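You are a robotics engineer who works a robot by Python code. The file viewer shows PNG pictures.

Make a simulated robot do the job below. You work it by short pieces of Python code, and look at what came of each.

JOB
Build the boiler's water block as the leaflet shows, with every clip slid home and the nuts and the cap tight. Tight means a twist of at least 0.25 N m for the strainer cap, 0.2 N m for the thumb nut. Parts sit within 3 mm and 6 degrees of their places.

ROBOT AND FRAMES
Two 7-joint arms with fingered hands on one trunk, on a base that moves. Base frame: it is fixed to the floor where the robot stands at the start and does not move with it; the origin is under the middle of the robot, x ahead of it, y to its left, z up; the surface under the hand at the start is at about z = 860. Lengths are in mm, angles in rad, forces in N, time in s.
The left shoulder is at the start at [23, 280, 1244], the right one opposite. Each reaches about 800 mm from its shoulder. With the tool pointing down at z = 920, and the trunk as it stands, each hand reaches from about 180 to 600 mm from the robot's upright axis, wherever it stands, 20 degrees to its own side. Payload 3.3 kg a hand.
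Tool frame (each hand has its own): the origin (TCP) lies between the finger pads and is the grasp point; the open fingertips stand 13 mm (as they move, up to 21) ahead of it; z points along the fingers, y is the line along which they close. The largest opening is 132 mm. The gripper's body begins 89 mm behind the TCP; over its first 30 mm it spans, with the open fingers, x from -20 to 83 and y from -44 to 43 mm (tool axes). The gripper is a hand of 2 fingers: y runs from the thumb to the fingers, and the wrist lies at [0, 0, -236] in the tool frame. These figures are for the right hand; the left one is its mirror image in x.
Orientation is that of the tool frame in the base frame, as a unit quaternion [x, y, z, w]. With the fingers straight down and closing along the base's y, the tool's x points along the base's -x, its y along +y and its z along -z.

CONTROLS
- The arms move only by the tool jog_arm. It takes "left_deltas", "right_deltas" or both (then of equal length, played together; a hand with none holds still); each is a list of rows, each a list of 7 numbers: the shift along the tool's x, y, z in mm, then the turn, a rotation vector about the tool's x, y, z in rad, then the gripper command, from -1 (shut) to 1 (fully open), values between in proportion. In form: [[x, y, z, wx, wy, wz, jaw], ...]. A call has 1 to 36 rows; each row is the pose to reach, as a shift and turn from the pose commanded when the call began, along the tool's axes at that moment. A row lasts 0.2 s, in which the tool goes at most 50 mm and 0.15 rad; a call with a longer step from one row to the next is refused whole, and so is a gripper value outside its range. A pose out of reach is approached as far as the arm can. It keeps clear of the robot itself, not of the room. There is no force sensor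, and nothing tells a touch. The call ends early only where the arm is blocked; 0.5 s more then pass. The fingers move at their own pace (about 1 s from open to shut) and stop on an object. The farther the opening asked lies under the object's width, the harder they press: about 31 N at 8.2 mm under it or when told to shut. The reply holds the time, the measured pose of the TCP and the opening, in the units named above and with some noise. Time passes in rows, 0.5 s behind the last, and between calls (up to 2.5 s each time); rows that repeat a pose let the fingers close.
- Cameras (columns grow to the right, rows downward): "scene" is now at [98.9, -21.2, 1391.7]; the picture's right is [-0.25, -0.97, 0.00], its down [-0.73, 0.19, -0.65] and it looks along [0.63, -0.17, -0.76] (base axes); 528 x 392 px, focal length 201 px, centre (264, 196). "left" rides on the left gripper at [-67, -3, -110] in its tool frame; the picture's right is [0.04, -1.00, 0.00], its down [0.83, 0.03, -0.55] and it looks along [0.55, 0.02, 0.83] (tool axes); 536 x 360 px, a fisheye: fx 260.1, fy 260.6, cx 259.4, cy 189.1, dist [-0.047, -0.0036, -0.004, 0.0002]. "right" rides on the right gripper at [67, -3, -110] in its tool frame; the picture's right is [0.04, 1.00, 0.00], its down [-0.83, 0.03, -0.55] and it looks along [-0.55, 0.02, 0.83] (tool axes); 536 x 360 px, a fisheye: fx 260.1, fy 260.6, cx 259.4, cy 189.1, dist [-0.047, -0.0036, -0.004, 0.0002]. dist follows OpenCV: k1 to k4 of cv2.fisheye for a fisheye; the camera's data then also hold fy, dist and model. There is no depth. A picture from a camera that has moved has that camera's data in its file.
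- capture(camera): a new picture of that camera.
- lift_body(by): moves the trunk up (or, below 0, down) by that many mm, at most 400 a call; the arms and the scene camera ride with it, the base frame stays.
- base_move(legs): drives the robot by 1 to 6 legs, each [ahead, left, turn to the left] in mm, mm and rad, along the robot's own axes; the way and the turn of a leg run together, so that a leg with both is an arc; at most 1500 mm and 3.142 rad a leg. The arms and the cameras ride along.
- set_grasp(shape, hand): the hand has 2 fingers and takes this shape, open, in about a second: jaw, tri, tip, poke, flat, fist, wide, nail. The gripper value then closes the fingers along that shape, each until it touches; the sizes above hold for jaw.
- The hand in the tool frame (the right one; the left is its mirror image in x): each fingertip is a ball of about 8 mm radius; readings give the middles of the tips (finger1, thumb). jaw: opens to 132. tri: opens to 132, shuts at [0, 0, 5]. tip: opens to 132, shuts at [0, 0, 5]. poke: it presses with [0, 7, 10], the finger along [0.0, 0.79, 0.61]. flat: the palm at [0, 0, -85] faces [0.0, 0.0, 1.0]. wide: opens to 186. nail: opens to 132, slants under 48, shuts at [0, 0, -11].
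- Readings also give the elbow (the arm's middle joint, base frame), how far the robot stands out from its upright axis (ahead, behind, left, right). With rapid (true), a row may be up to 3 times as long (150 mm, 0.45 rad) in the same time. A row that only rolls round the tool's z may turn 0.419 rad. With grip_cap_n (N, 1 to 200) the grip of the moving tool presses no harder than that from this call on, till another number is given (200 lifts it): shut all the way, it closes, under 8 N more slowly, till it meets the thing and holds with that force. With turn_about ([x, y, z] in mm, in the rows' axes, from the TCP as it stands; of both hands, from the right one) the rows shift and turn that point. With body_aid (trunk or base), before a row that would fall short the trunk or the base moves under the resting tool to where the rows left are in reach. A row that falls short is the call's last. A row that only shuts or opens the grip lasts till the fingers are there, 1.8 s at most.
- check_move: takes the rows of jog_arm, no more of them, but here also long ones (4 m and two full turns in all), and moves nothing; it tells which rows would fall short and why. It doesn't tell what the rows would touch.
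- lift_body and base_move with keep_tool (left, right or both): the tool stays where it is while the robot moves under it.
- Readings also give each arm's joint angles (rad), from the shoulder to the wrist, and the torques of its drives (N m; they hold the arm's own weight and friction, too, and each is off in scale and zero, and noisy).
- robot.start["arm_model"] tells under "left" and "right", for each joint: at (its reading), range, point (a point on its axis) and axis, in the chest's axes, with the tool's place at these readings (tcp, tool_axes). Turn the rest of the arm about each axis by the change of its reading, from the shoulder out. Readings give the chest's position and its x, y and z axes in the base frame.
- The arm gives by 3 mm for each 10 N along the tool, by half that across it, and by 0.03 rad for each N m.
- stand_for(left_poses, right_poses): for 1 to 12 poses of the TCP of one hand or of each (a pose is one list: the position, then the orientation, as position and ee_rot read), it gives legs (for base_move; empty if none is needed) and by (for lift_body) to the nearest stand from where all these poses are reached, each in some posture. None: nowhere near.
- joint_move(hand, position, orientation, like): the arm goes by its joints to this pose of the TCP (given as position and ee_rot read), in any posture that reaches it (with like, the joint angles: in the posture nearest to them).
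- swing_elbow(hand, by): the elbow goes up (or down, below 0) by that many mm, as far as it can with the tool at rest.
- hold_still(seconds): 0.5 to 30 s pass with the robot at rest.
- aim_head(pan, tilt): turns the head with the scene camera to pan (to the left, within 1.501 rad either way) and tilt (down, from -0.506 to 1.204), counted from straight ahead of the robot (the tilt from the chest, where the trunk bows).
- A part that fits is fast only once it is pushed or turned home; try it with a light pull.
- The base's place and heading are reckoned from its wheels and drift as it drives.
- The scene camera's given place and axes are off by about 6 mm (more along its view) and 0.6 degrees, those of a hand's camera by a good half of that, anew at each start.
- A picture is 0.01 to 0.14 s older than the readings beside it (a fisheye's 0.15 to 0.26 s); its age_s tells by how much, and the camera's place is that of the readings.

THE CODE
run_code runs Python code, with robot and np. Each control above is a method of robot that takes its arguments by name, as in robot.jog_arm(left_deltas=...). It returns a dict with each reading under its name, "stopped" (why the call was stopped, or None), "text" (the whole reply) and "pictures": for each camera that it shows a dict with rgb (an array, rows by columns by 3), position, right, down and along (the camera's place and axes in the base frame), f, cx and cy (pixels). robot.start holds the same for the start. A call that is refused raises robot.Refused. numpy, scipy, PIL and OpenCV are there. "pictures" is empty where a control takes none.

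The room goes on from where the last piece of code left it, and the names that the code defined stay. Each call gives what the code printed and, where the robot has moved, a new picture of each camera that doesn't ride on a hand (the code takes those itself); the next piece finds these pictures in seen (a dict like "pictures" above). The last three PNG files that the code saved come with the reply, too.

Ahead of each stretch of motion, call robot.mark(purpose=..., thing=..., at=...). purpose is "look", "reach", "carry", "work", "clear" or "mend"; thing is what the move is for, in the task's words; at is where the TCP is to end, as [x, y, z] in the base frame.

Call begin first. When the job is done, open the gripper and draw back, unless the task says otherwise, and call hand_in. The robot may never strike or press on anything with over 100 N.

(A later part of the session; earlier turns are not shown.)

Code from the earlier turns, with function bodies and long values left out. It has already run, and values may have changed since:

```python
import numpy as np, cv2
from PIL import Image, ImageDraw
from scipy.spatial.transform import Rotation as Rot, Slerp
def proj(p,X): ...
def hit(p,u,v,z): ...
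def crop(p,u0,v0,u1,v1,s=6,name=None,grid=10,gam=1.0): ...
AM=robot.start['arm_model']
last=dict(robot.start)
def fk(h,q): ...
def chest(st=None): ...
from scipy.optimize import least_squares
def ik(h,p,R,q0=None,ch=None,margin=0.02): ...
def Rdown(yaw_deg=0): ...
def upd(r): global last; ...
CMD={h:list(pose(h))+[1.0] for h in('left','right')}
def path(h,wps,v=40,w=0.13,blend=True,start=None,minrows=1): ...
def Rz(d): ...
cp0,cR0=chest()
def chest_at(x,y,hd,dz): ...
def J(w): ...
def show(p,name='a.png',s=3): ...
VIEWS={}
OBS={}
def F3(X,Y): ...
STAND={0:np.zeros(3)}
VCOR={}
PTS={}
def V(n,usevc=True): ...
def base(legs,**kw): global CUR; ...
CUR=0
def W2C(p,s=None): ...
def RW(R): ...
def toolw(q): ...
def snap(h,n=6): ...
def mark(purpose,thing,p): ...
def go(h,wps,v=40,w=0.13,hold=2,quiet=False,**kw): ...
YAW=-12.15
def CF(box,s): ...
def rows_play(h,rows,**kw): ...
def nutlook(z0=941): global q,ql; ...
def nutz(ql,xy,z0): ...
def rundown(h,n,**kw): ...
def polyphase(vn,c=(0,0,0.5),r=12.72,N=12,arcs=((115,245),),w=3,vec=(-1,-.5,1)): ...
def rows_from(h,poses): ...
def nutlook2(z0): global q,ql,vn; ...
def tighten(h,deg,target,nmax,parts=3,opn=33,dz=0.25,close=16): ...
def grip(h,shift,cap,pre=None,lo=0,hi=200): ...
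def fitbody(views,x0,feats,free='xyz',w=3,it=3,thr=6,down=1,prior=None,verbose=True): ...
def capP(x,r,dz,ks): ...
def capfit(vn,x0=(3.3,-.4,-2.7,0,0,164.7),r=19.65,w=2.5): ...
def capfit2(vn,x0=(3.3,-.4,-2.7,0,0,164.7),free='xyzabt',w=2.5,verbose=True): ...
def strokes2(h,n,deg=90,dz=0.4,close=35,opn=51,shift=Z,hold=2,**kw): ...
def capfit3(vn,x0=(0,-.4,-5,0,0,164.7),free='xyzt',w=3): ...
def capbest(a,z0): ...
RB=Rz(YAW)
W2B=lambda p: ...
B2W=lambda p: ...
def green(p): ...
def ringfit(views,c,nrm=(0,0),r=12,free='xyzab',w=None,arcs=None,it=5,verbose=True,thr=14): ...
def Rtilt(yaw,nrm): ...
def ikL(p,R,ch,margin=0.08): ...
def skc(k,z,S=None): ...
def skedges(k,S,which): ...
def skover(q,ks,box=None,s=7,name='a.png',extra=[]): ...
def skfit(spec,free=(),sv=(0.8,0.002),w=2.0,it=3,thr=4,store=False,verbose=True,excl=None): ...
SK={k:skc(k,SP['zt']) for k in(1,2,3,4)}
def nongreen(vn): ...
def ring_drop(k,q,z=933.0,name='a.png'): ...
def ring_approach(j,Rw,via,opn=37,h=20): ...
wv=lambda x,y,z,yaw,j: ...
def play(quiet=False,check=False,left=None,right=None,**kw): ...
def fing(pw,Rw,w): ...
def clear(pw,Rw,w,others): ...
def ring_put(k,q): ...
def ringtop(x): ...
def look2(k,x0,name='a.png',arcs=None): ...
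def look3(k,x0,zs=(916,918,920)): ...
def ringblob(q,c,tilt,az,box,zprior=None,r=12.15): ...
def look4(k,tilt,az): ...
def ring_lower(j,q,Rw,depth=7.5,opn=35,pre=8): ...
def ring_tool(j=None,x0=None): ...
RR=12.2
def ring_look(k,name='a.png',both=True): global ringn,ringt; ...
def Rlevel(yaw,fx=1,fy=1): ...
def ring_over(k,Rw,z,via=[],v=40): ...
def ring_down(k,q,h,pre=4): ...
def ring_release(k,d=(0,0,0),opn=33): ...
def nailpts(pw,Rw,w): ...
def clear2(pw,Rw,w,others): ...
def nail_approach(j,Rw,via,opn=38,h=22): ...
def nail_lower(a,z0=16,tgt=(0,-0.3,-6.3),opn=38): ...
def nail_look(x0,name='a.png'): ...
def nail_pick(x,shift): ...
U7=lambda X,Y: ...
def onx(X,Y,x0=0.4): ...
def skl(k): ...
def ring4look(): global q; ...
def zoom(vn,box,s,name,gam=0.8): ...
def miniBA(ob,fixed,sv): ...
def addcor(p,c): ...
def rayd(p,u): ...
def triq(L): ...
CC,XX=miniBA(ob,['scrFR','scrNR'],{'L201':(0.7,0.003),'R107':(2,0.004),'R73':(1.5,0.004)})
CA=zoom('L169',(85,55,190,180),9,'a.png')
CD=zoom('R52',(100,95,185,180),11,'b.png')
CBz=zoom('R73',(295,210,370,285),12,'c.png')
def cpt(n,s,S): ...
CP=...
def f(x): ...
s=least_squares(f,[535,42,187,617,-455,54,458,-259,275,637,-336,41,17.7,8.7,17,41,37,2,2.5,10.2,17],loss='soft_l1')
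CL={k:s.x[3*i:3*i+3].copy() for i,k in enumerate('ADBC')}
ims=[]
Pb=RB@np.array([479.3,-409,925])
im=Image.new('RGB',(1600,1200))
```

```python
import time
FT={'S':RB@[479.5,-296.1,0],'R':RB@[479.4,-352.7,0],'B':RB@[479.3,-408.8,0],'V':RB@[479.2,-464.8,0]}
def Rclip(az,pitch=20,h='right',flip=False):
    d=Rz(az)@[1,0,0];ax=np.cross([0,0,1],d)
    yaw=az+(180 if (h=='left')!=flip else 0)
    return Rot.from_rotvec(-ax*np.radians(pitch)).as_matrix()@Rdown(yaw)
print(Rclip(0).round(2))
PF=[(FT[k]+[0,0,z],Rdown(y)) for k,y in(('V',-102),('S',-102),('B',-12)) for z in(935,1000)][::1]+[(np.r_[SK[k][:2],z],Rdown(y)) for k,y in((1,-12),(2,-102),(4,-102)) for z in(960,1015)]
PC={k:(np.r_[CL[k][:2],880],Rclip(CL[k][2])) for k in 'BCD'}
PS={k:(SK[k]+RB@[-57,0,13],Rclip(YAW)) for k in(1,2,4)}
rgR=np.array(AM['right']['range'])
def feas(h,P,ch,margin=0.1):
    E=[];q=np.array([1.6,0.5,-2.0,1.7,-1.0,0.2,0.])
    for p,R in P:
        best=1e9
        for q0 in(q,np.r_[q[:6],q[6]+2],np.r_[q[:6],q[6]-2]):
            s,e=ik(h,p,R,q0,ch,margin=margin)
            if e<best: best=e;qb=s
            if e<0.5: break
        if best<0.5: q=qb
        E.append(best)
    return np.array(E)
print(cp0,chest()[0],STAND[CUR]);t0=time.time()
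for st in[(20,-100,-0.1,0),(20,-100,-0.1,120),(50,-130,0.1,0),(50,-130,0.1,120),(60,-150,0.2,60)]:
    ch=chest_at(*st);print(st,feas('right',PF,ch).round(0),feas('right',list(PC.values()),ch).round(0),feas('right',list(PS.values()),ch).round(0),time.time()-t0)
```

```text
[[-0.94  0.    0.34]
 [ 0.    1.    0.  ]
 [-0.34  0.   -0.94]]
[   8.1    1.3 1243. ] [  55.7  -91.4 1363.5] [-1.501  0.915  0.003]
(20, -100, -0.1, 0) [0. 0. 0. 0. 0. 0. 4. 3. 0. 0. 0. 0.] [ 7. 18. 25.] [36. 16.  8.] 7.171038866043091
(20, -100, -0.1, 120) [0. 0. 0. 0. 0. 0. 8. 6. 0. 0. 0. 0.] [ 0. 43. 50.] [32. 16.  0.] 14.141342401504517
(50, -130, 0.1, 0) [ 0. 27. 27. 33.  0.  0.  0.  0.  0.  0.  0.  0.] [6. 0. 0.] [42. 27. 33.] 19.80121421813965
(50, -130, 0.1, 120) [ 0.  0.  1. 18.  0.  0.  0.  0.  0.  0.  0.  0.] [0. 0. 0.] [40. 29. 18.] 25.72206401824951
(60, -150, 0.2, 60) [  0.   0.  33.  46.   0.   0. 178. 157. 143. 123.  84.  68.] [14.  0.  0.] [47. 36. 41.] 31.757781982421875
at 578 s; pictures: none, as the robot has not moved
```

```python
def rodv(ax,th):
    K=np.zeros(ax.shape[:-1]+(3,3));K[...,0,1]=-ax[...,2];K[...,0,2]=ax[...,1];K[...,1,0]=ax[...,2];K[...,1,2]=-ax[...,0];K[...,2,0]=-ax[...,1];K[...,2,1]=ax[...,0]
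    return np.eye(3)+np.sin(th)[:,None,None]*K+(1-np.cos(th))[:,None,None]*(K@K)
def fkv(h,Q):
    m=AM[h];n=len(Q);R=np.tile(np.eye(3),(n,1,1));t=np.zeros((n,3));A=[];P=[]
    for j in range(7):
        a=np.array(m['axis'][j],float);a/=np.linalg.norm(a);p=np.array(m['point'][j],float)
        A.append(R@a);P.append(R@p+t);Rj=rodv(a,Q[:,j]-m['at'][j]);t=t+np.einsum('nij,nj->ni',R,p-Rj@p);R=R@Rj
    return R@np.array(m['tcp'])+t,R@np.array(m['tool_axes']).T,np.stack(A,1),np.stack(P,1)
def ikv(h,Pc,Rc,Q0,margin=0.1,it=60):
    rg=np.array(AM[h]['range']);lo=rg[:,0]+margin;hi=rg[:,1]-margin;Q=np.clip(Q0.copy(),lo,hi)
    for i in range(it):
        p,R,A,P=fkv(h,Q);e=np.c_[Pc-p,200*Rot.from_matrix(Rc@R.transpose(0,2,1)).as_rotvec()]
        Jm=np.concatenate([np.cross(A,p[:,None]-P),200*A],2).transpose(0,2,1)
        g=np.einsum('nij,ni->nj',Jm,e);act=~(((Q<=lo+1e-6)&(g<0))|((Q>=hi-1e-6)&(g>0)));Jm=Jm*act[:,None,:]
        d=np.einsum('nij,ni->nj',Jm,np.linalg.solve(Jm@Jm.transpose(0,2,1)+np.eye(6)*(100 if i<it-20 else 20),e[...,None])[...,0])
        d*=np.minimum(1,0.35/np.maximum(np.abs(d).max(1,keepdims=True),1e-9));Q=np.clip(Q+d,lo,hi)
    p,R,_,_=fkv(h,Q);return Q,np.linalg.norm(np.c_[Pc-p,200*Rot.from_matrix(Rc@R.transpose(0,2,1)).as_rotvec()],axis=1)
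def scan(h,stands,poses,margin=0.1):
    Pc=[];Rc=[]
    for st in stands:
        cp,cR=chest_at(*st)
        for p,R in poses: Pc.append(cR.T@(p-cp));Rc.append(cR.T@R)
    Pc=np.array(Pc);Rc=np.array(Rc);best=None
    for q7 in(-1.8,0,1.8):
        Q,e=ikv(h,Pc,Rc,np.tile([1.5,0.5,-2.0,1.7,-1.0,0.0,q7],(len(Pc),1)),margin)
        if best is None: best=[Q,e]
        else: m=e<best[1]-0.3;best[0][m]=Q[m];best[1][m]=e[m]
    return best[1].reshape(len(stands),-1),best[0].reshape(len(stands),-1,7)
a,b,_,_=fkv('right',np.array([last['right_joint angles']]));print(a,fk('right',last['right_joint angles'])[0],np.abs(b[0]-fk('right',last['right_joint angles'])[1]).max())
def okstand(x,y,hd):
    r=hd-np.radians(-11.5);return (211+0.203*y-x)*0.98>=90*(abs(np.cos(r))+abs(np.sin(r)))+20
ST=[(x,y,hd,dz) for x in(-80,-40,0,40,70) for y in(-260,-200,-140,-80,-20,40) for hd in(-0.9,-0.6,-0.3,0,0.3) for dz in(0,120,200) if okstand(x,y,hd)]
t0=time.time();EF,QF=scan('right',ST,PF);EC,_=scan('right',ST,list(PC.values()));ES,QS=scan('right',ST,list(PS.values()));print(len(ST),time.time()-t0)
for i in np.argsort(EF.max(1)+ES.max(1)+EC.max(1))[:12]: print(ST[i],EF[i].max().round(),EC[i].round(),ES[i].round())
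print();print([ST[i] for i in range(len(ST)) if ES[i].max()<1]);print();print([ST[i] for i in range(len(ST)) if EF[i].max()<1]);print();print([ST[i] for i in range(len(ST)) if EC[i].max()<1])
```

```text
[[ 371.964 -273.635 -205.852]] [ 371.964 -273.635 -205.852] 3.3306690738754696e-16
351 26.81854772567749
(0, -80, 0.3, 120) 0.0 [0. 0. 3.] [ 2.  3. 23.]
(-40, -140, 0.3, 120) 5.0 [ 0. 11. 21.] [3. 0. 1.]
(-40, -80, 0.3, 120) 0.0 [ 0. 12. 27.] [0. 0. 4.]
(40, -80, 0, 0) 1.0 [0. 0. 1.] [26. 37. 38.]
(0, -140, 0.3, 120) 17.0 [0. 0. 0.] [16. 24. 19.]
(-80, -140, 0.3, 120) 0.0 [15. 38. 44.] [0. 0. 0.]
(-80, -200, 0.3, 0) 14.0 [10. 15. 16.] [18.  0.  0.]
(0, -80, 0, 0) 0.0 [ 0. 17. 28.] [15.  0. 21.]
(40, -20, 0, 120) 0.0 [ 0. 22. 40.] [8. 3. 7.]
(40, -80, 0.3, 120) 22.0 [1. 0. 0.] [16. 18. 27.]
(-40, -140, 0.3, 200) 0.0 [ 0. 45. 49.] [0. 0. 0.]
(-80, -140, 0.3, 0) 34.0 [ 0. 11. 15.] [0. 0. 2.]

[(-80, -200, 0.3, 200), (-80, -140, 0.3, 120), (-80, -140, 0.3, 200), (-80, -80, 0, 120), (-80, -80, 0, 200), (-80, -80, 0.3, 120), (-80, -80, 0.3, 200), (-80, -20, -0.3, 200), (-80, -20, 0, 0), (-80, -20, 0, 120), (-80, -20, 0, 200), (-80, -20, 0.3, 120), (-80, -20, 0.3, 200), (-80, 40, -0.3, 0), (-80, 40, -0.3, 120), (-80, 40, -0.3, 200), (-80, 40, 0, 120), (-80, 40, 0, 200), (-80, 40, 0.3, 120), (-80, 40, 0.3, 200), (-40, -200, 0.3, 200), (-40, -140, 0, 200), (-40, -140, 0.3, 200), (-40, -80, 0, 200), (-40, -80, 0.3, 200), (-40, -20, -0.3, 200), (-40, -20, 0, 120), (-40, -20, 0, 200), (-40, -20, 0.3, 200), (-40, 40, -0.6, 200), (-40, 40, -0.3, 0), (-40, 40, -0.3, 120), (-40, 40, -0.3, 200), (-40, 40, 0, 120), (-40, 40, 0, 200), (-40, 40, 0.3, 200), (0, -80, -0.3, 200), (0, -80, 0, 200), (0, -20, -0.6, 200), (0, -20, -0.3, 200), (0, -20, 0, 120), (0, -20, 0, 200), (0, 40, -0.6, 120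), (0, 40, -0.6, 200), (0, 40, -0.3, 0), (0, 40, -0.3, 120), (0, 40, -0.3, 200), (0, 40, 0, 120), (0, 40, 0, 200), (0, 40, 0.3, 200), (40, -80, -0.3, 200), (40, -20, -0.6, 200), (40, -20, -0.3, 200), (40, -20, 0, 200), (40, 40, -0.9, 120), (40, 40, -0.9, 200), (40, 40, -0.6, 120), (40, 40, -0.6, 200), (40, 40, -0.3, 120), (40, 40, -0.3, 200), (40, 40, 0, 200), (70, -80, -0.3, 200), (70, -20, -0.3, 200), (70, 40, -0.6, 200), (70, 40, -0.3, 200), (70, 40, 0, 200)]

[(-80, -140, 0.3, 120), (-80, -140, 0.3, 200), (-80, -80, 0.3, 120), (-40, -200, 0.3, 200), (-40, -140, 0.3, 200), (-40, -80, 0, 0), (-40, -80, 0.3, 120), (-40, -80, 0.3, 200), (0, -140, 0.3, 200), (0, -80, 0, 0), (0, -80, 0, 120), (0, -80, 0.3, 120), (0, -80, 0.3, 200), (0, -20, 0, 0), (40, -80, 0, 120), (40, -80, 0, 200), (40, -80, 0.3, 200), (40, -20, 0, 120), (70, -20, -0.3, 0)]

[(-40, -200, 0.3, 0), (-40, -140, 0.3, 0), (0, -260, 0.3, 120), (0, -200, 0.3, 120), (0, -140, 0.3, 120), (0, -20, 0.3, 0), (40, -140, 0, 0), (40, -80, 0, 0), (40, -80, 0.3, 120), (40, -20, 0.3, 120), (70, -20, 0, 0)]
at 578 s; pictures: none, as the robot has not moved
```

```python
ST=[(x,y,hd,dz) for x in(-40,-20,0,20) for y in(-140,-110,-80,-50) for hd in(0.1,0.25,0.4,0.55) for dz in(60,90,120,150) if okstand(x,y,hd)]
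pt=17
PC={k:(np.r_[CL[k][:2],880],Rclip(CL[k][2],pt)) for k in 'BCD'}
PS={k:(SK[k]+RB@[-60,0,13],Rclip(YAW,pt)) for k in(2,3,4)}
PF2=[PF[i] for i in(0,1,2,3,6,7,10,11)]
EF,QF=scan('right',ST,PF2,0.06);EC,_=scan('right',ST,list(PC.values()),0.06);ES,QS=scan('right',ST,list(PS.values()),0.06)
EL,QL=scan('left',ST,[(SK[1]+RB@[x,0,13],Rclip(YAW,pt,'left')) for x in(-60,-25)]+[(np.r_[CL['A'][:2],880],Rclip(CL['A'][2],pt,'left'))],0.06)
for i in np.argsort(EF.max(1)+ES.max(1)+EC.max(1))[:25]: print(ST[i],EF[i].max().round(),EC[i].round(),ES[i].round(),EL[i].round())
```

```text
(0, -110, 0.4, 150) 0.0 [0. 0. 0.] [0. 6. 4.] [  0.   0. 153.]
(20, -80, 0.25, 120) 0.0 [0. 0. 0.] [0. 7. 3.] [  9.   6. 106.]
(-40, -140, 0.55, 150) 1.0 [0. 0. 0.] [0. 3. 7.] [  0.  34. 226.]
(-40, -110, 0.4, 90) 0.0 [0. 0. 0.] [ 0.  1. 11.] [  3.  48. 157.]
(-40, -110, 0.55, 150) 0.0 [0. 0. 4.] [0. 7. 4.] [ 10.  53. 210.]
(0, -140, 0.25, 120) 9.0 [0. 0. 0.] [0. 0. 2.] [  0.   0. 126.]
(-40, -140, 0.4, 120) 3.0 [0. 0. 5.] [0. 0. 4.] [  0.   0. 204.]
(20, -110, 0.1, 90) 1.0 [0. 7. 9.] [4. 0. 0.] [ 0.  0. 78.]
(-40, -140, 0.25, 60) 3.0 [ 0. 10. 11.] [0. 0. 0.] [  0.   0. 145.]
(-20, -140, 0.25, 60) 11.0 [0. 0. 0.] [0. 0. 2.] [  0.   0. 128.]
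(-20, -80, 0.4, 120) 0.0 [0. 0. 5.] [0. 8. 7.] [ 23.  19. 163.]
(-20, -110, 0.55, 150) 6.0 [0. 0. 0.] [2. 8. 6.] [  2.  31. 198.]
(0, -110, 0.25, 120) 0.0 [0. 0. 8.] [0. 0. 6.] [  0.   0. 137.]
(20, -110, 0.25, 150) 0.0 [0. 0. 6.] [0. 0. 8.] [  0.   0. 136.]
(-40, -140, 0.4, 150) 0.0 [ 0.  9. 14.] [0. 0. 0.] [  0.   0. 189.]
(-40, -110, 0.25, 60) 0.0 [ 0. 10. 15.] [0. 0. 0.] [  0.   0. 152.]
(0, -110, 0.1, 60) 0.0 [ 0. 14. 15.] [0. 0. 0.] [ 0.  0. 88.]
(-20, -110, 0.4, 120) 0.0 [0. 0. 0.] [ 0.  5. 16.] [  0.   6. 151.]
(-20, -140, 0.4, 150) 8.0 [0. 0. 2.] [0. 0. 6.] [  0.   0. 199.]
(-20, -110, 0.25, 90) 0.0 [ 0.  4. 14.] [0. 0. 2.] [  0.   0. 128.]
(0, -80, 0.25, 90) 0.0 [0. 0. 2.] [ 0.  3. 14.] [ 16.   4. 141.]
(0, -110, 0.25, 90) 5.0 [0. 0. 0.] [ 0.  0. 11.] [  0.   0. 128.]
(0, -80, 0.4, 150) 0.0 [0. 0. 3.] [ 0. 10. 13.] [  0.   4. 155.]
(-20, -110, 0.25, 120) 0.0 [ 0. 12. 17.] [0. 0. 0.] [  0.   0. 154.]
(-40, -140, 0.55, 120) 7.0 [0. 0. 0.] [ 0. 10.  0.] [  5.  80. 204.]
at 578 s; pictures: none, as the robot has not moved
```

```python
def P7(p,R): return [float(v) for v in np.r_[W2C(p),Rot.from_matrix(RW(R)).as_quat()]]
PR=[PF[0],PF[1],PF[2],PF[6],PF[7],PF[10],PF[11]]+[PC['C'],PC['D'],PC['B'],PS[2],PS[4]]
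r=robot.stand_for(right_poses=[P7(*t) for t in PR],left_poses=[P7(SK[1]+RB@[-60,0,13],Rclip(YAW,pt,'left'))]);print(r['text'] if r else r)
def feas2(h,P,st,margin=0.04):
    E,Q=scan(h,[st],P,margin);ch=chest_at(*st);out=[]
    for (p,R),q0 in zip(P,Q[0]): s,e=ik(h,p,R,q0,ch,margin=margin);out.append(e)
    return np.round(out)
for st in[(0,-120,0.28,120),(-10,-125,0.3,120),(0,-110,0.25,120),(-20,-125,0.35,120),(0,-120,0.33,140),(10,-110,0.22,120)]:
    print(st,feas2('right',PF+list(PC.values())+list(PS.values()),st,0.1))
```

```text
legs: [[0.0, -150.0, 0.0], [0.0, 0.0, 1.047]]
by: -300.0
(0, -120, 0.28, 120) [ 0.  0.  0.  9.  0.  0.  0.  0.  0.  0.  0.  0.  0.  0.  0.  0.  0. 27.]
(-10, -125, 0.3, 120) [0. 0. 0. 9. 0. 0. 0. 0. 0. 0. 0. 0. 0. 0. 1. 0. 0. 9.]
(0, -110, 0.25, 120) [0. 0. 0. 4. 0. 0. 0. 0. 0. 0. 0. 0. 0. 0. 5. 0. 0. 8.]
(-20, -125, 0.35, 120) [ 0.  0.  0.  8.  0.  0.  0.  0.  0.  0.  0.  0.  0.  0.  0.  0.  0. 18.]
(0, -120, 0.33, 140) [ 0.  0.  0. 33.  0.  0.  0.  0.  0.  0.  0.  0.  0.  0.  0.  0.  2. 13.]
(10, -110, 0.22, 120) [0. 0. 0. 6. 0. 0. 0. 0. 0. 0. 0. 0. 0. 0. 4. 0. 0. 9.]
at 578 s; pictures: scene
```

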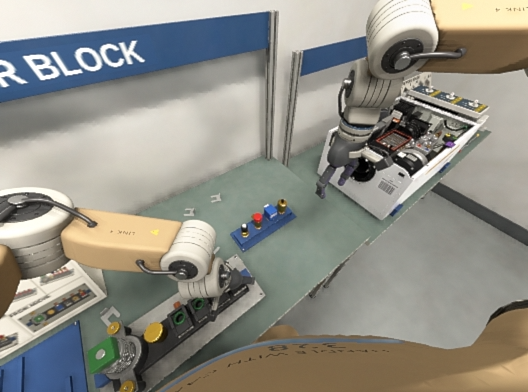

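```python
PF=[(FT[k]+[0,0,z],Rdown(y)) for k,y,z in(('V',78,930),('V',78,1005),('S',78,925),('S',78,1005))]+[(np.r_[SK[k][:2],z],Rdown(y)) for k,y,z in((1,-12,958),(1,-12,1010),(2,78,955),(4,78,960),(4,78,1015))]
PL=[(SK[1]+RB@[x,0,13],Rclip(YAW,pt,'left',True)) for x in(-60,-25)]+[(np.r_[CL['A'][:2],z],Rclip(CL['A'][2],pt,'left',True)) for z in(880,960)]
ST=[(x,y,hd,dz) for x in(30,45,60,75) for y in(-80,-50,-20,10) for hd in(-0.4,-0.3,-0.2,-0.1,0) for dz in(40,80,120) if okstand(x,y,hd)]
EF,QF=scan('right',ST,PF,0.08);EL,QL=scan('left',ST,PL,0.08)
for i in np.argsort(EF.max(1)+EL.max(1))[:30]: print(ST[i],EF[i].round(),EL[i].round())
```

```text
(60, 10, -0.4, 120) [0. 0. 0. 0. 0. 0. 0. 0. 0.] [1. 0. 0. 0.]
(75, -20, -0.3, 120) [0. 0. 0. 0. 0. 0. 0. 0. 0.] [1. 0. 0. 0.]
(75, 10, -0.4, 120) [0. 0. 0. 0. 0. 0. 0. 0. 0.] [4. 0. 0. 0.]
(45, -20, -0.3, 40) [0. 0. 0. 0. 0. 0. 0. 0. 0.] [10.  0.  0.  0.]
(75, 10, -0.3, 120) [0. 0. 0. 0. 0. 0. 0. 0. 0.] [ 0.  0. 11.  0.]
(45, 10, -0.4, 80) [0. 0. 0. 0. 0. 0. 0. 0. 0.] [12.  1.  0.  0.]
(60, -50, -0.2, 40) [0. 0. 0. 0. 0. 0. 0. 0. 0.] [13.  1.  2.  0.]
(60, -20, -0.3, 120) [0. 0. 0. 0. 0. 0. 0. 0. 0.] [ 0.  0. 13.  0.]
(45, 10, -0.4, 120) [8. 0. 0. 0. 0. 0. 0. 0. 0.] [0. 0. 6. 0.]
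(45, -20, -0.3, 80) [0. 0. 0. 0. 0. 0. 0. 0. 0.] [10.  0. 16.  0.]
(60, -20, -0.3, 40) [0. 0. 0. 0. 0. 0. 0. 0. 0.] [16. 14.  0.  0.]
(60, -20, -0.3, 80) [0. 0. 0. 0. 0. 0. 0. 0. 0.] [16. 17.  0.  0.]
(60, 10, -0.4, 80) [0. 0. 0. 0. 0. 0. 0. 0. 0.] [18. 19.  0.  0.]
(75, -50, -0.2, 40) [0. 0. 0. 0. 0. 0. 0. 0. 0.] [19.  7.  0.  0.]
(75, -50, -0.3, 120) [ 0.  0.  0.  0. 16. 11.  0.  0.  0.] [3. 0. 0. 0.]
(75, -20, -0.2, 80) [0. 0. 0. 0. 0. 0. 0. 0. 0.] [20. 12. 14.  0.]
(75, -50, -0.2, 120) [0. 0. 0. 0. 0. 0. 0. 0. 0.] [ 0.  0. 20.  0.]
(60, -50, -0.2, 80) [0. 0. 0. 0. 0. 0. 0. 0. 0.] [13.  5. 21.  0.]
(75, 10, -0.3, 80) [0. 0. 0. 0. 0. 0. 0. 0. 0.] [21. 16.  0.  0.]
(75, -20, -0.4, 120) [ 0.  0.  0.  0. 14.  8.  0.  0.  0.] [8. 0. 0. 0.]
(75, -20, -0.3, 80) [0. 0. 0. 0. 0. 0. 0. 0. 0.] [22. 10.  0.  0.]
(75, -20, -0.3, 40) [0. 0. 0. 0. 0. 0. 0. 0. 0.] [23. 10.  0.  0.]
(75, 10, -0.4, 80) [0. 0. 0. 0. 0. 0. 0. 0. 0.] [24. 12.  0.  0.]
(75, 10, -0.4, 40) [0. 0. 0. 0. 0. 0. 0. 0. 0.] [24. 12.  0.  0.]
(60, 10, -0.3, 120) [0. 0. 0. 0. 0. 0. 0. 0. 0.] [ 0.  0. 28.  0.]
(45, 10, -0.3, 80) [0. 0. 0. 0. 0. 0. 0. 0. 0.] [19.  7. 28.  1.]
(75, -50, -0.2, 80) [0. 0. 0. 0. 0. 0. 0. 0. 0.] [19. 28.  0.  0.]
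(45, -20, -0.3, 120) [0. 0. 0. 0. 0. 0. 0. 0. 0.] [ 0.  0. 30.  0.]
(30, -20, -0.3, 80) [0. 0. 0. 0. 0. 0. 0. 0. 0.] [16.  0. 30.  7.]
(75, 10, -0.2, 80) [0. 0. 0. 0. 0. 0. 0. 0. 0.] [17.  6. 31.  2.]
at 578 s; pictures: none, as the robot has not moved
```

```python
st=(70,-15,-0.33,120)
C=[(x,y,z) for x in(260,300,340,380,440,500) for y in(40,80,120) for z in(1040,1080)]
PW=[]
for c in C:
    d=np.array(c[:2])-(SK[2][:2]+SK[3][:2])/2;PW.append((np.array(c,float),Rdown(np.degrees(np.arctan2(d[1],d[0])))))
E,Q=scan('left',[st],PW,0.1)
for c,e,qq in zip(C,E[0],Q[0]): print(c,e.round(),qq.round(2))
```

```text
(260, 40, 1040) 12.0 [ 2.09 -0.22 -2.1   2.41 -0.78 -0.04  1.54]
(260, 40, 1080) 20.0 [ 2.38 -0.23 -2.13  2.41 -0.54  0.16  1.54]
(260, 80, 1040) 35.0 [ 2.24 -0.3  -2.33  2.41 -0.47  0.02  1.41]
(260, 80, 1080) 43.0 [ 2.49 -0.3  -2.32  2.41 -0.3   0.22  1.41]
(260, 120, 1040) 56.0 [ 2.23 -0.27 -2.47  2.41 -0.39  0.05  1.26]
(260, 120, 1080) 65.0 [ 2.47 -0.29 -2.47  2.41 -0.23  0.27  1.26]
(300, 40, 1040) 2.0 [ 1.75  0.09 -1.83  2.41 -1.28 -0.06  1.2 ]
(300, 40, 1080) 9.0 [ 2.08  0.05 -1.95  2.41 -0.98  0.12  1.2 ]
(300, 80, 1040) 23.0 [ 2.22 -0.14 -2.41  2.41 -0.5  -0.01  1.08]
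(300, 80, 1080) 30.0 [ 2.44 -0.16 -2.43  2.41 -0.35  0.19  1.08]
(300, 120, 1040) 42.0 [ 2.16  0.   -2.47  2.41 -0.56  0.03  0.92]
(300, 120, 1080) 50.0 [ 2.36 -0.   -2.47  2.41 -0.46  0.24  0.92]
(340, 40, 1040) 0.0 [ 1.69  0.22 -1.78  2.32 -1.36 -0.05  0.8 ]
(340, 40, 1080) 0.0 [ 1.81  0.24 -1.7   2.37 -1.36  0.1   0.84]
(340, 80, 1040) 7.0 [ 1.89  0.27 -2.04  2.41 -1.09 -0.05  0.77]
(340, 80, 1080) 14.0 [ 2.18  0.21 -2.18  2.41 -0.85  0.14  0.77]
(340, 120, 1040) 24.0 [ 2.15  0.19 -2.47  2.41 -0.66 -0.01  0.64]
(340, 120, 1080) 31.0 [ 2.33  0.19 -2.47  2.41 -0.6   0.19  0.64]
(380, 40, 1040) 0.0 [ 1.69  0.31 -1.79  2.2  -1.36 -0.02  0.4 ]
(380, 40, 1080) 0.0 [ 1.82  0.33 -1.74  2.24 -1.36  0.11  0.44]
(380, 80, 1040) 0.0 [ 1.7   0.44 -1.81  2.33 -1.36 -0.05  0.43]
(380, 80, 1080) 0.0 [ 1.83  0.46 -1.75  2.38 -1.36  0.1   0.48]
(380, 120, 1040) 3.0 [ 1.8   0.56 -1.95  2.41 -1.26 -0.06  0.4 ]
(380, 120, 1080) 11.0 [ 2.11  0.5  -2.14  2.41 -1.04  0.13  0.4 ]
(440, 40, 1040) 0.0 [ 1.69  0.39 -1.79  1.97 -1.37  0.02 -0.14]
(440, 40, 1080) 0.0 [ 1.82  0.39 -1.79  2.01 -1.37  0.14 -0.1 ]
(440, 80, 1040) 0.0 [ 1.7   0.52 -1.81  2.09 -1.37 -0.   -0.09]
(440, 80, 1080) 0.0 [ 1.84  0.53 -1.81  2.14 -1.37  0.13 -0.05]
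(440, 120, 1040) 0.0 [ 1.72  0.66 -1.83  2.19 -1.37 -0.02 -0.09]
(440, 120, 1080) 0.0 [ 1.86  0.67 -1.84  2.24 -1.37  0.11 -0.05]
(500, 40, 1040) 0.0 [ 1.69  0.39 -1.81  1.7  -1.37  0.07 -0.62]
(500, 40, 1080) 0.0 [ 1.82  0.39 -1.83  1.74 -1.37  0.18 -0.58]
(500, 80, 1040) 0.0 [ 1.7   0.53 -1.82  1.81 -1.37  0.05 -0.56]
(500, 80, 1080) 0.0 [ 1.84  0.53 -1.85  1.86 -1.37  0.16 -0.52]
(500, 120, 1040) 0.0 [ 1.71  0.66 -1.83  1.91 -1.37  0.03 -0.53]
(500, 120, 1080) 0.0 [ 1.86  0.66 -1.88  1.95 -1.36  0.15 -0.5 ]
at 578 s; pictures: none, as the robot has not moved
```

```python
p1,R1,j1=CMD['left']
mark('clear','green O-ring',W2C([466,-122,1040]))
wps=[(p1+[6,10,28],R1,j1),wv(385,-185,1005,90,j1),wv(466,-122,1040,43,j1)]
play(left=path('left',wps),check=True)
go('left',wps,v=45,w=0.145,hold=0)
r=robot.set_grasp(shape='jaw',hand='left');upd(r);CMD['left'][2]=1
x0,y0,h0=last['robot x, y, heading'];tgt=W2C([70,-15,0]);th=-0.33-h0;d=Rz(-np.degrees(h0+th/2))@np.array([tgt[0]-x0,tgt[1]-y0,0]);print(d,th)
mark('reach','air vent',[343,-398,1153])
r=base([[float(d[0]),float(d[1]),float(th)]])
aL=snap('left');aR=snap('right');show(V(aL),'a.png');show(V(aR),'b.png')
```

```text
every row is in reach
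left fingertips at the last pose, as now bent (base frame): [[451.0, -105.0, 1052.0], [486.0, -144.0, 1053.0]]
t=581.5 stopped=None
 left p=[ 467.6 -122.2 1042.3] err=[0.2 1.9 2.3] rot_err=[-0.002  0.006  0.001] w=36.4 q=[ 1.84  0.42 -2.05  1.89 -1.14  0.12 -0.36]
[-12.716  72.479   0.   ] 0.26599999999999996
t 584.1 stopped None base [73.1, -15.2, -0.337] stand 3 L [484.4, 54.9, 1041.7] R [341.1, -400.4, 1152.2] chest [79.9, -17.2, 1368.4]
pic-reading [-0.5  0.3 -1.5]
L202
pic-reading [-0.1 -0.5  0.8]
R203
at 584 s; pictures: scene, a.png, b.png
```

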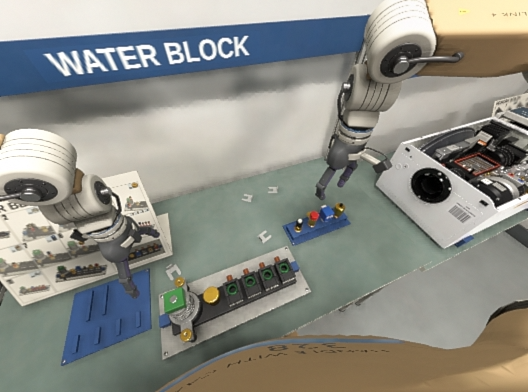

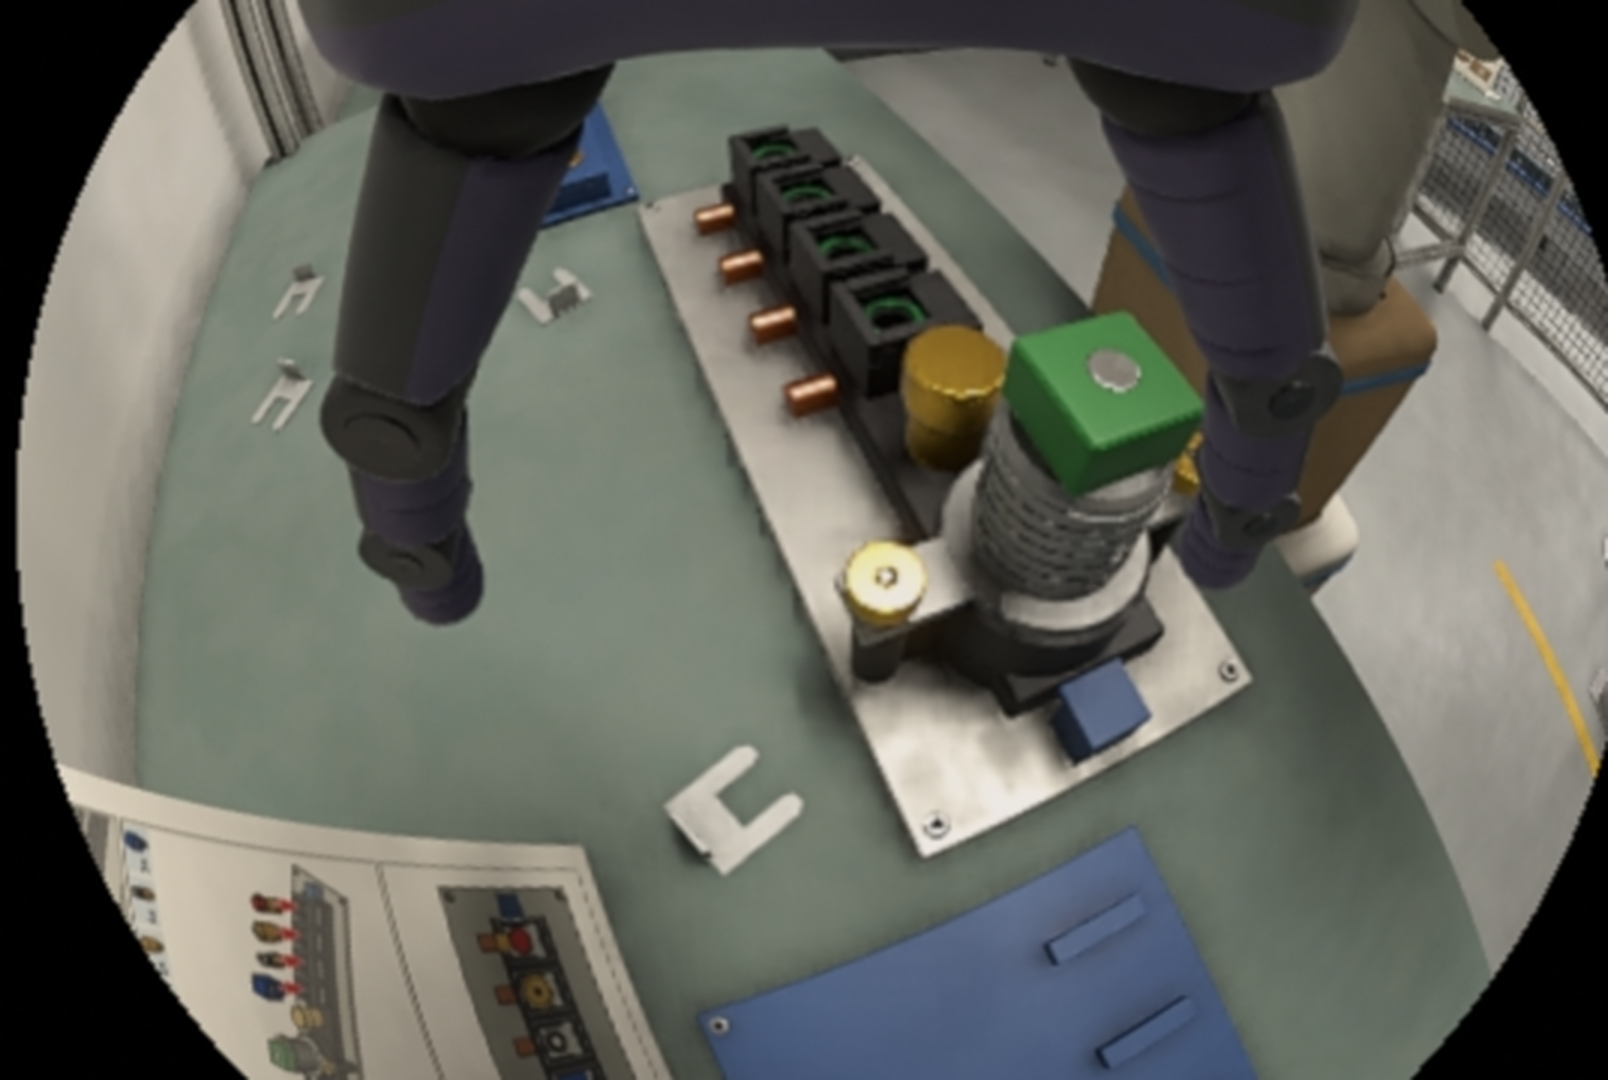

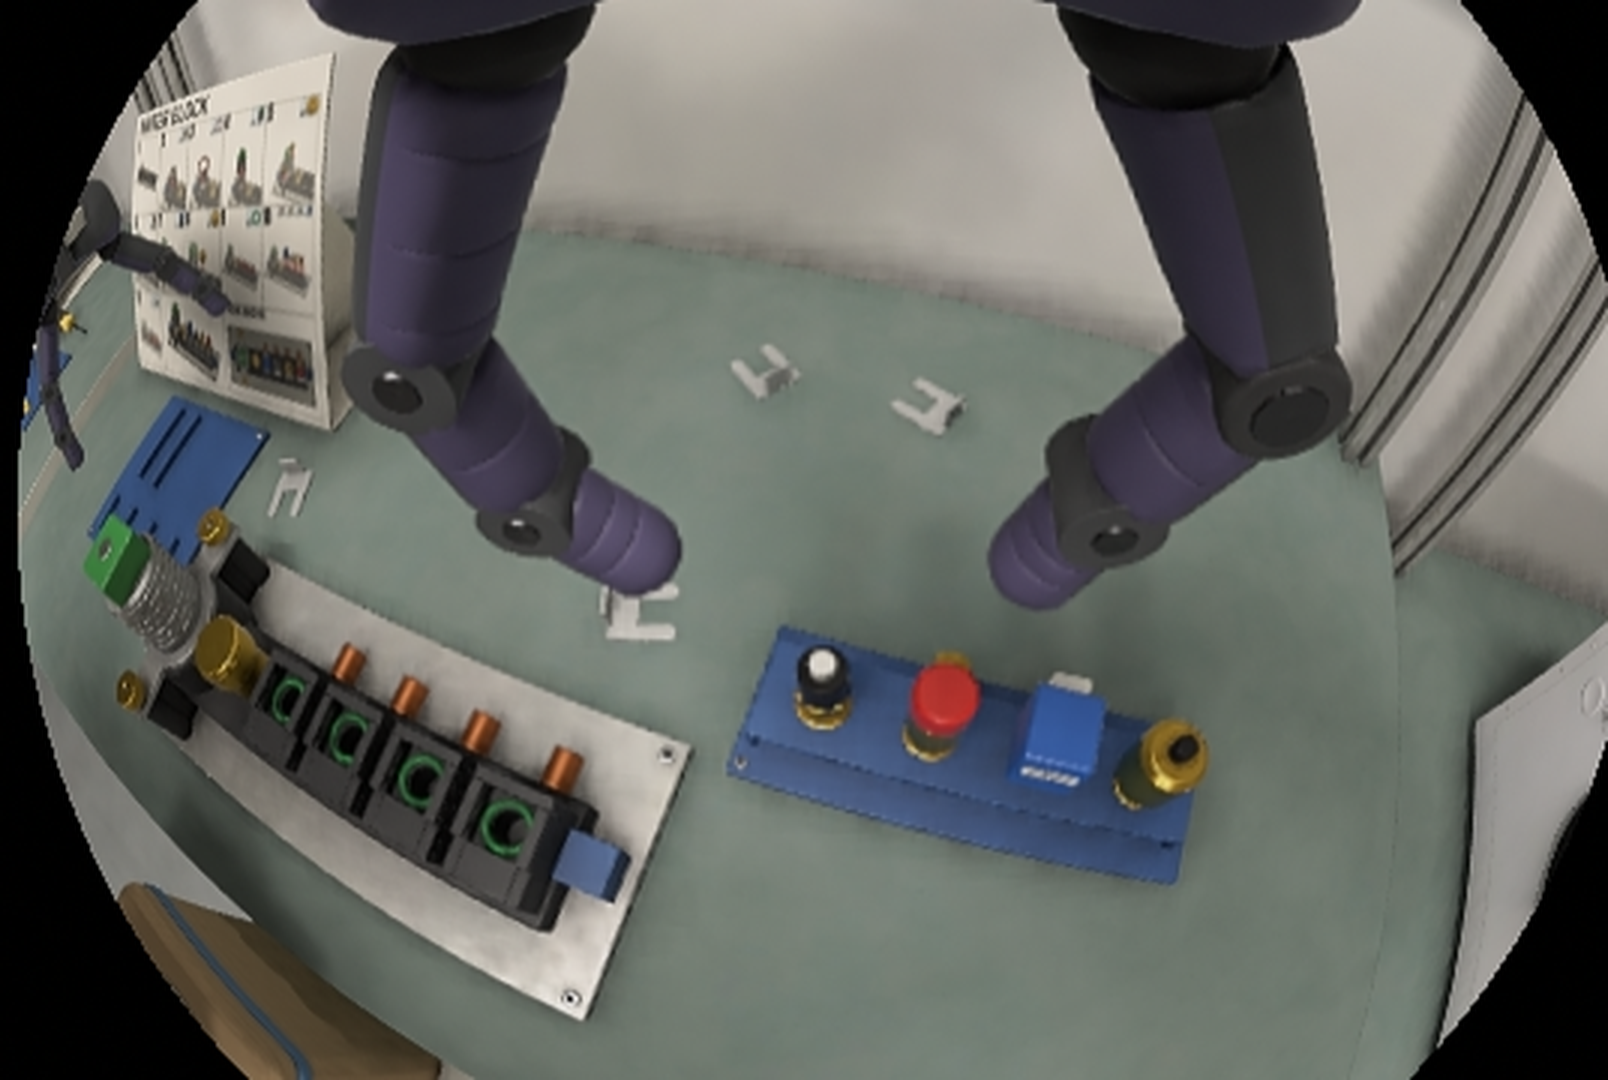

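```python
for n in('Stop','Rtop','Vtop'): PTS[n]=XX[n]
def regstand(picks):
    for (vn,n),u in picks.items(): OBS[(vn,n)]=F3(*u)
    vs=sorted({k[0] for k in picks});s0=STAND[CUR].copy()
    def f(x):
        STAND[CUR]=s0+x[:3];r=[]
        for i,v in enumerate(vs):
            VCOR[v]=x[3+6*i:9+6*i];q=V(v);ks=[k for k in picks if k[0]==v]
            r+=[((proj(q,np.array([PTS[k[1]] for k in ks]))-np.array([OBS[k] for k in ks]))/0.4).ravel(),x[3+6*i:9+6*i]/np.repeat([1.3,0.003],3)]
        return np.concatenate(r)
    s=least_squares(f,np.zeros(3+6*len(vs)),loss='soft_l1',x_scale=np.r_[1,1,.003,np.tile([1,1,1,.003,.003,.003],len(vs))],diff_step=None);f(s.x)
    print('stand',s0,'->',STAND[CUR].round(4))
    for v in vs: print(v,VCOR[v][:3].round(1),(VCOR[v][3:]*1e3).round(1),{k[1]:float(np.linalg.norm(proj(V(v),PTS[k[1]][None])[0]-OBS[k]).round(1)) for k in picks if k[0]==v})
regstand({('L202','scrFL'):(936,823),('L202','scrNL'):(1229,670),('L202','studF'):(885,576),('L202','trayFR'):(718,1024),('L202','scrFR'):(653,205),('R203','scrFR'):(667,753),('R203','scrNR'):(570,997),('R203','rackFL'):(740,762),('R203','Stop'):(823,663),('R203','Rtop'):(946,690),('R203','Vtop'):(1187,748),('R203','trayFR'):(260,436)})
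Z4=zoom('R203',(125,60,300,165),9,'a.png')
q=V('R203')
for k in(1,2,3,4): x=ringfit([q],SK[k]+[0,0,-11],free='xy',r=RR,verbose=False);print(k,((x[:3]-SK[k])@RB).round(1))
crop(V('L202'),335,5,500,85,s=10,gam=0.9,grid=0).rotate(90,expand=True).save('b.png')
```

```text
stand [-1.696  0.977  0.003] -> [-1.296 -0.577  0.002]
L202 [0.6 0.4 0.6] [ 4.1 -0.9  1.1] {'scrFL': 0.4, 'scrNL': 0.5, 'studF': 0.3, 'trayFR': 0.2, 'scrFR': 0.5}
R203 [-0.6 -0.4  0.4] [0.2 0.5 0. ] {'scrFR': 0.2, 'scrNR': 0.3, 'rackFL': 0.5, 'Stop': 0.4, 'Rtop': 1.0, 'Vtop': 0.7, 'trayFR': 0.6}
1 [ -0.9   0.7 -11. ]
2 [  0.2   1.2 -11. ]
3 [ -0.1   0.7 -11. ]
4 [ -0.8   0.  -11. ]
at 584 s; pictures: a.png, b.png
```

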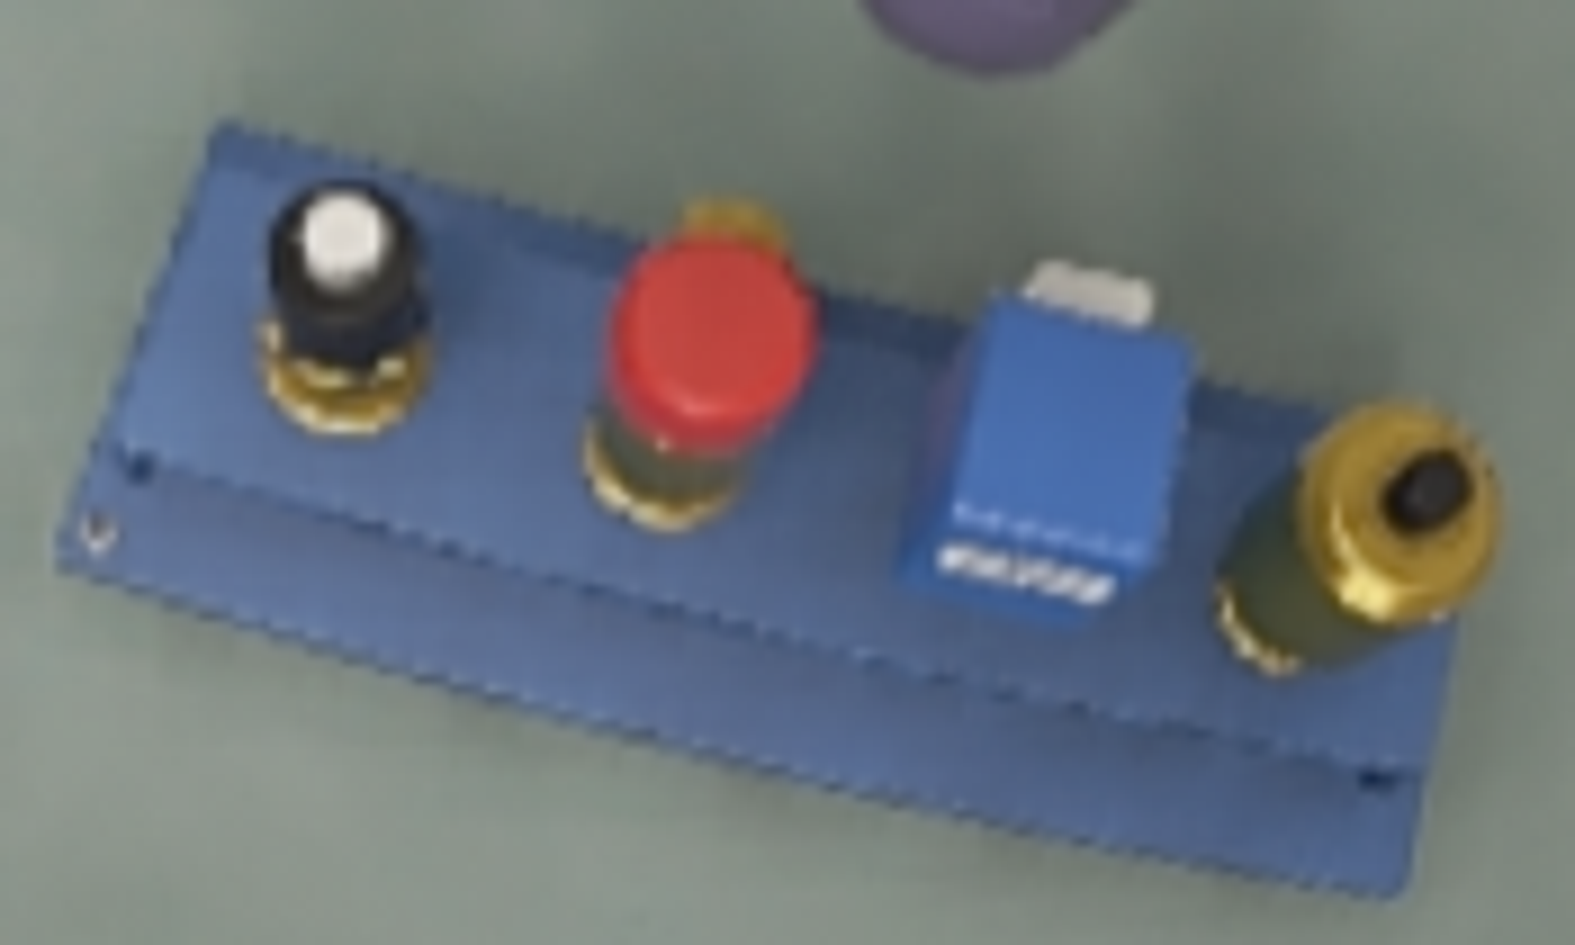

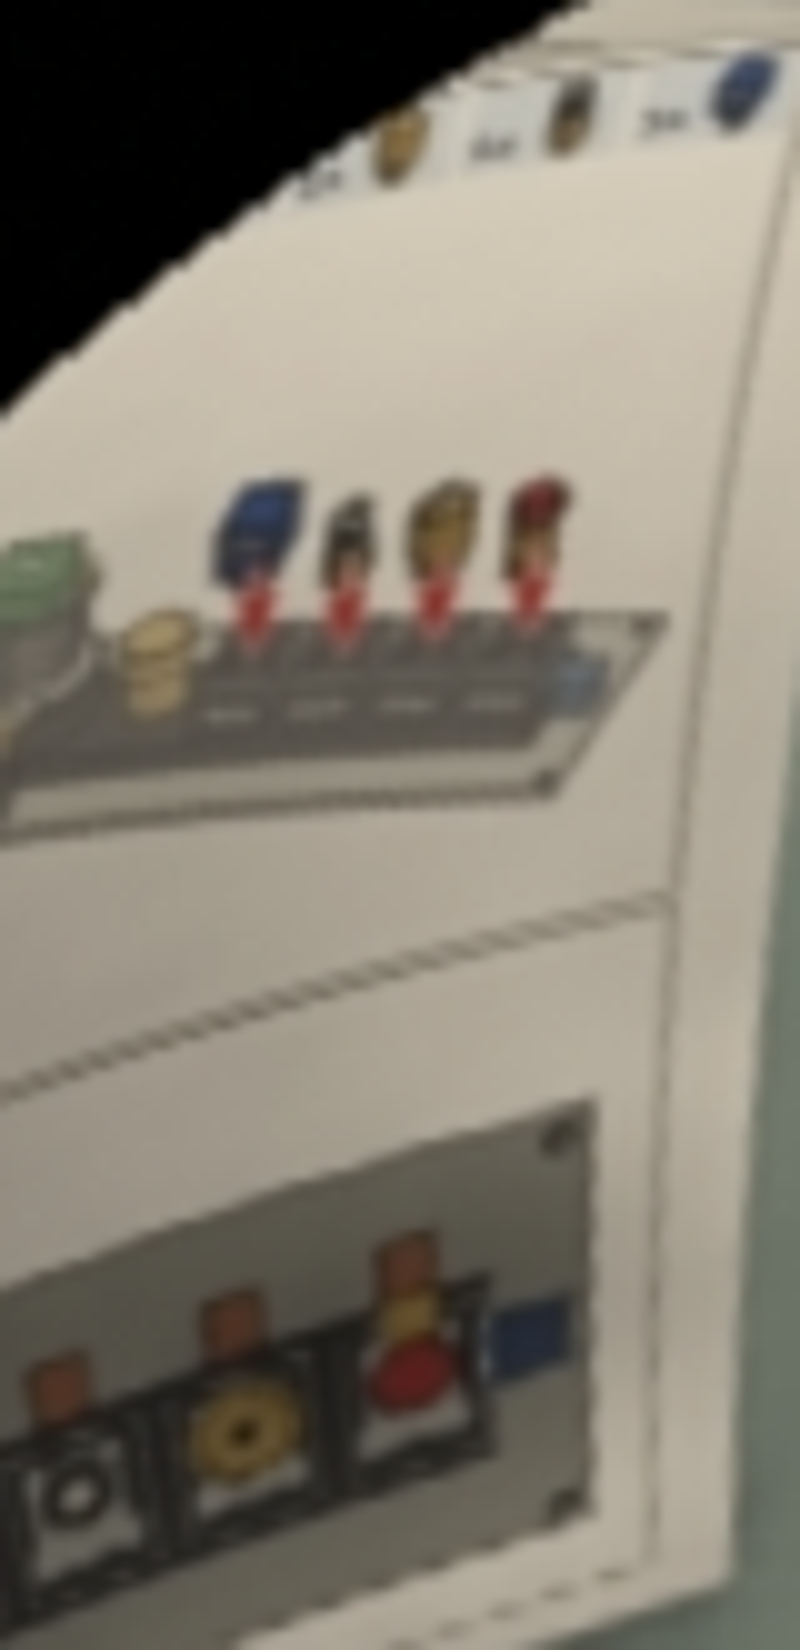

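```python
YF=YAW+90
pw=FT['V']+[0,0,923]
mark('reach','air vent',W2C(pw))
wps=[(W2C(pw+[0,8,110]),RW(Rdown(YF-8)),J(54)),(W2C(pw+[0,0,42]),RW(Rdown(YF)),J(54))]
play(right=path('right',wps+[(W2C(pw),RW(Rdown(YF)),J(54))]),check=True)
go('right',wps,v=40,w=0.145,hold=3)
a=snap('right');q=V(a);show(q,'a.png');print(toolw(q)[0])
```

```text
every row is in reach
right fingertips at the last pose, as now bent (base frame): [[337.0, -549.0, 918.0], [405.0, -564.0, 919.0]]
t=587.8 stopped=None
 right p=[ 370.9 -556.9  963.8] err=[ 0.2 -1.5 -1.2] rot_err=[ 0.004 -0.002 -0.001] w=53.3 q=[ 1.6   0.63 -2.2   1.1  -1.02  0.28 -1.15]
pic-reading [-0.2 -0.4  0. ]
R204
[ 370.793 -556.959  963.815]
at 588 s; pictures: scene, a.png
```

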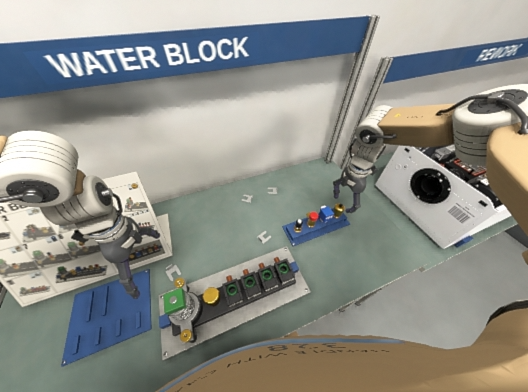

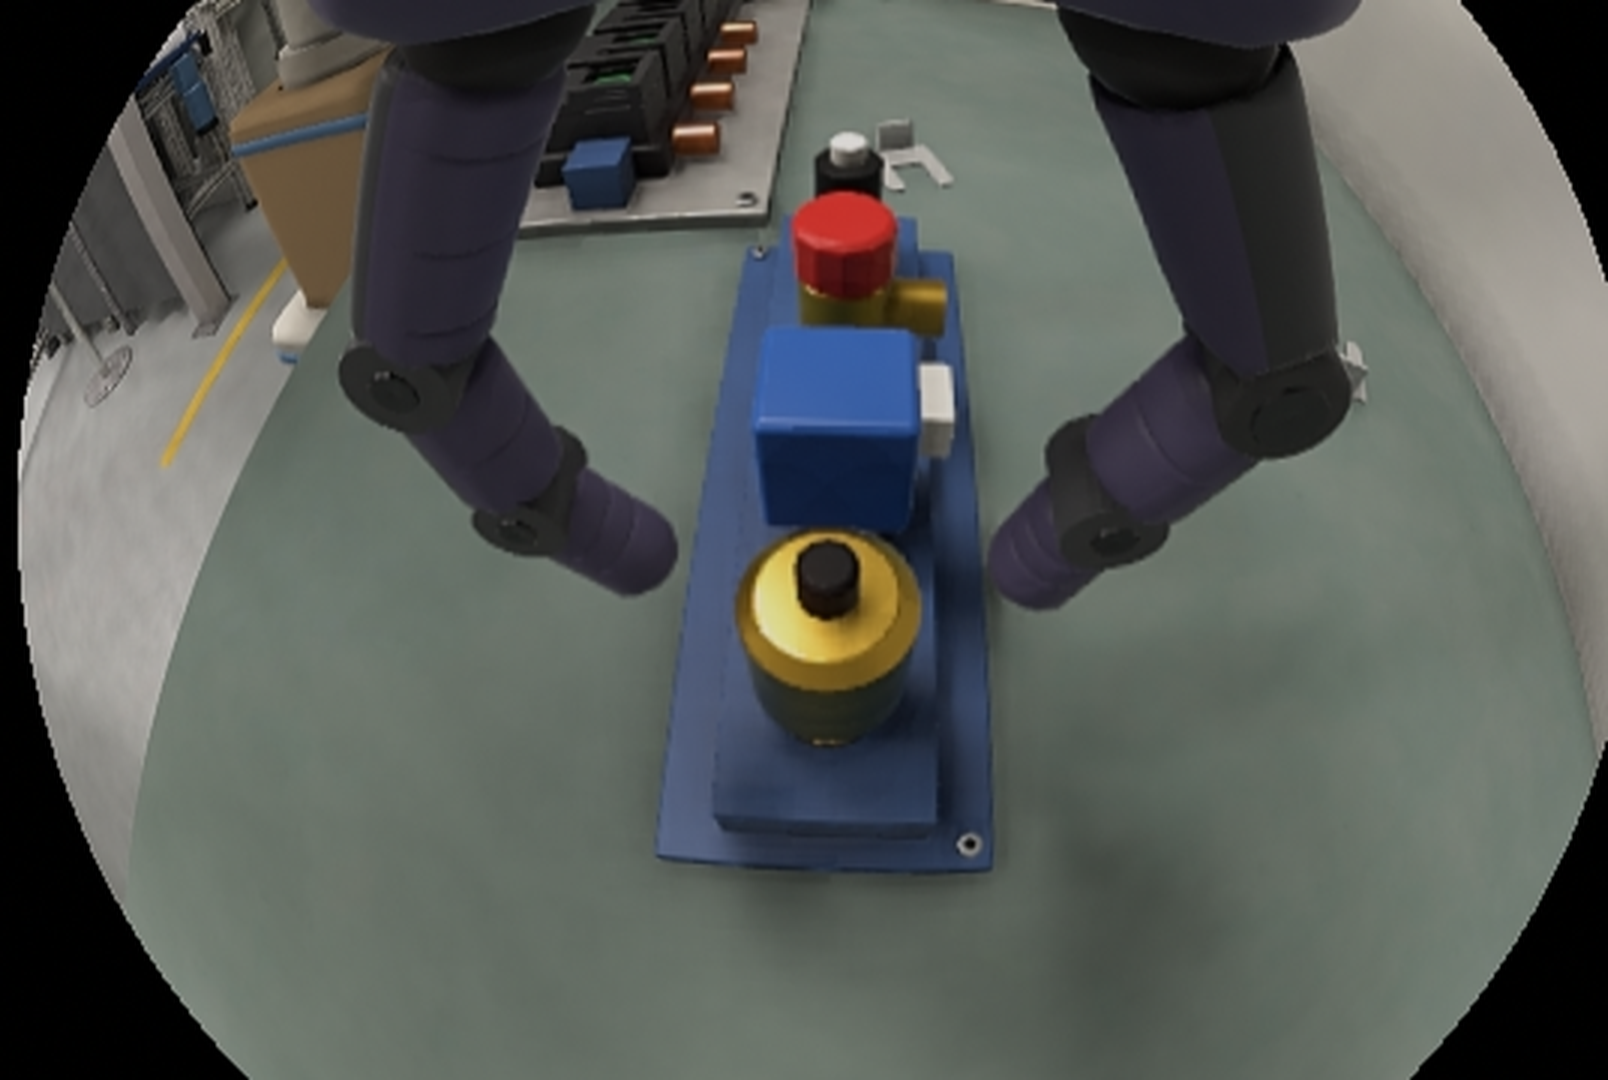

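```python
Z5=zoom('R204',(190,60,330,195),9,'a.png');Z6=zoom('R204',(200,175,310,325),8,'b.png')
```

```text
at 588 s; pictures: a.png, b.png
```

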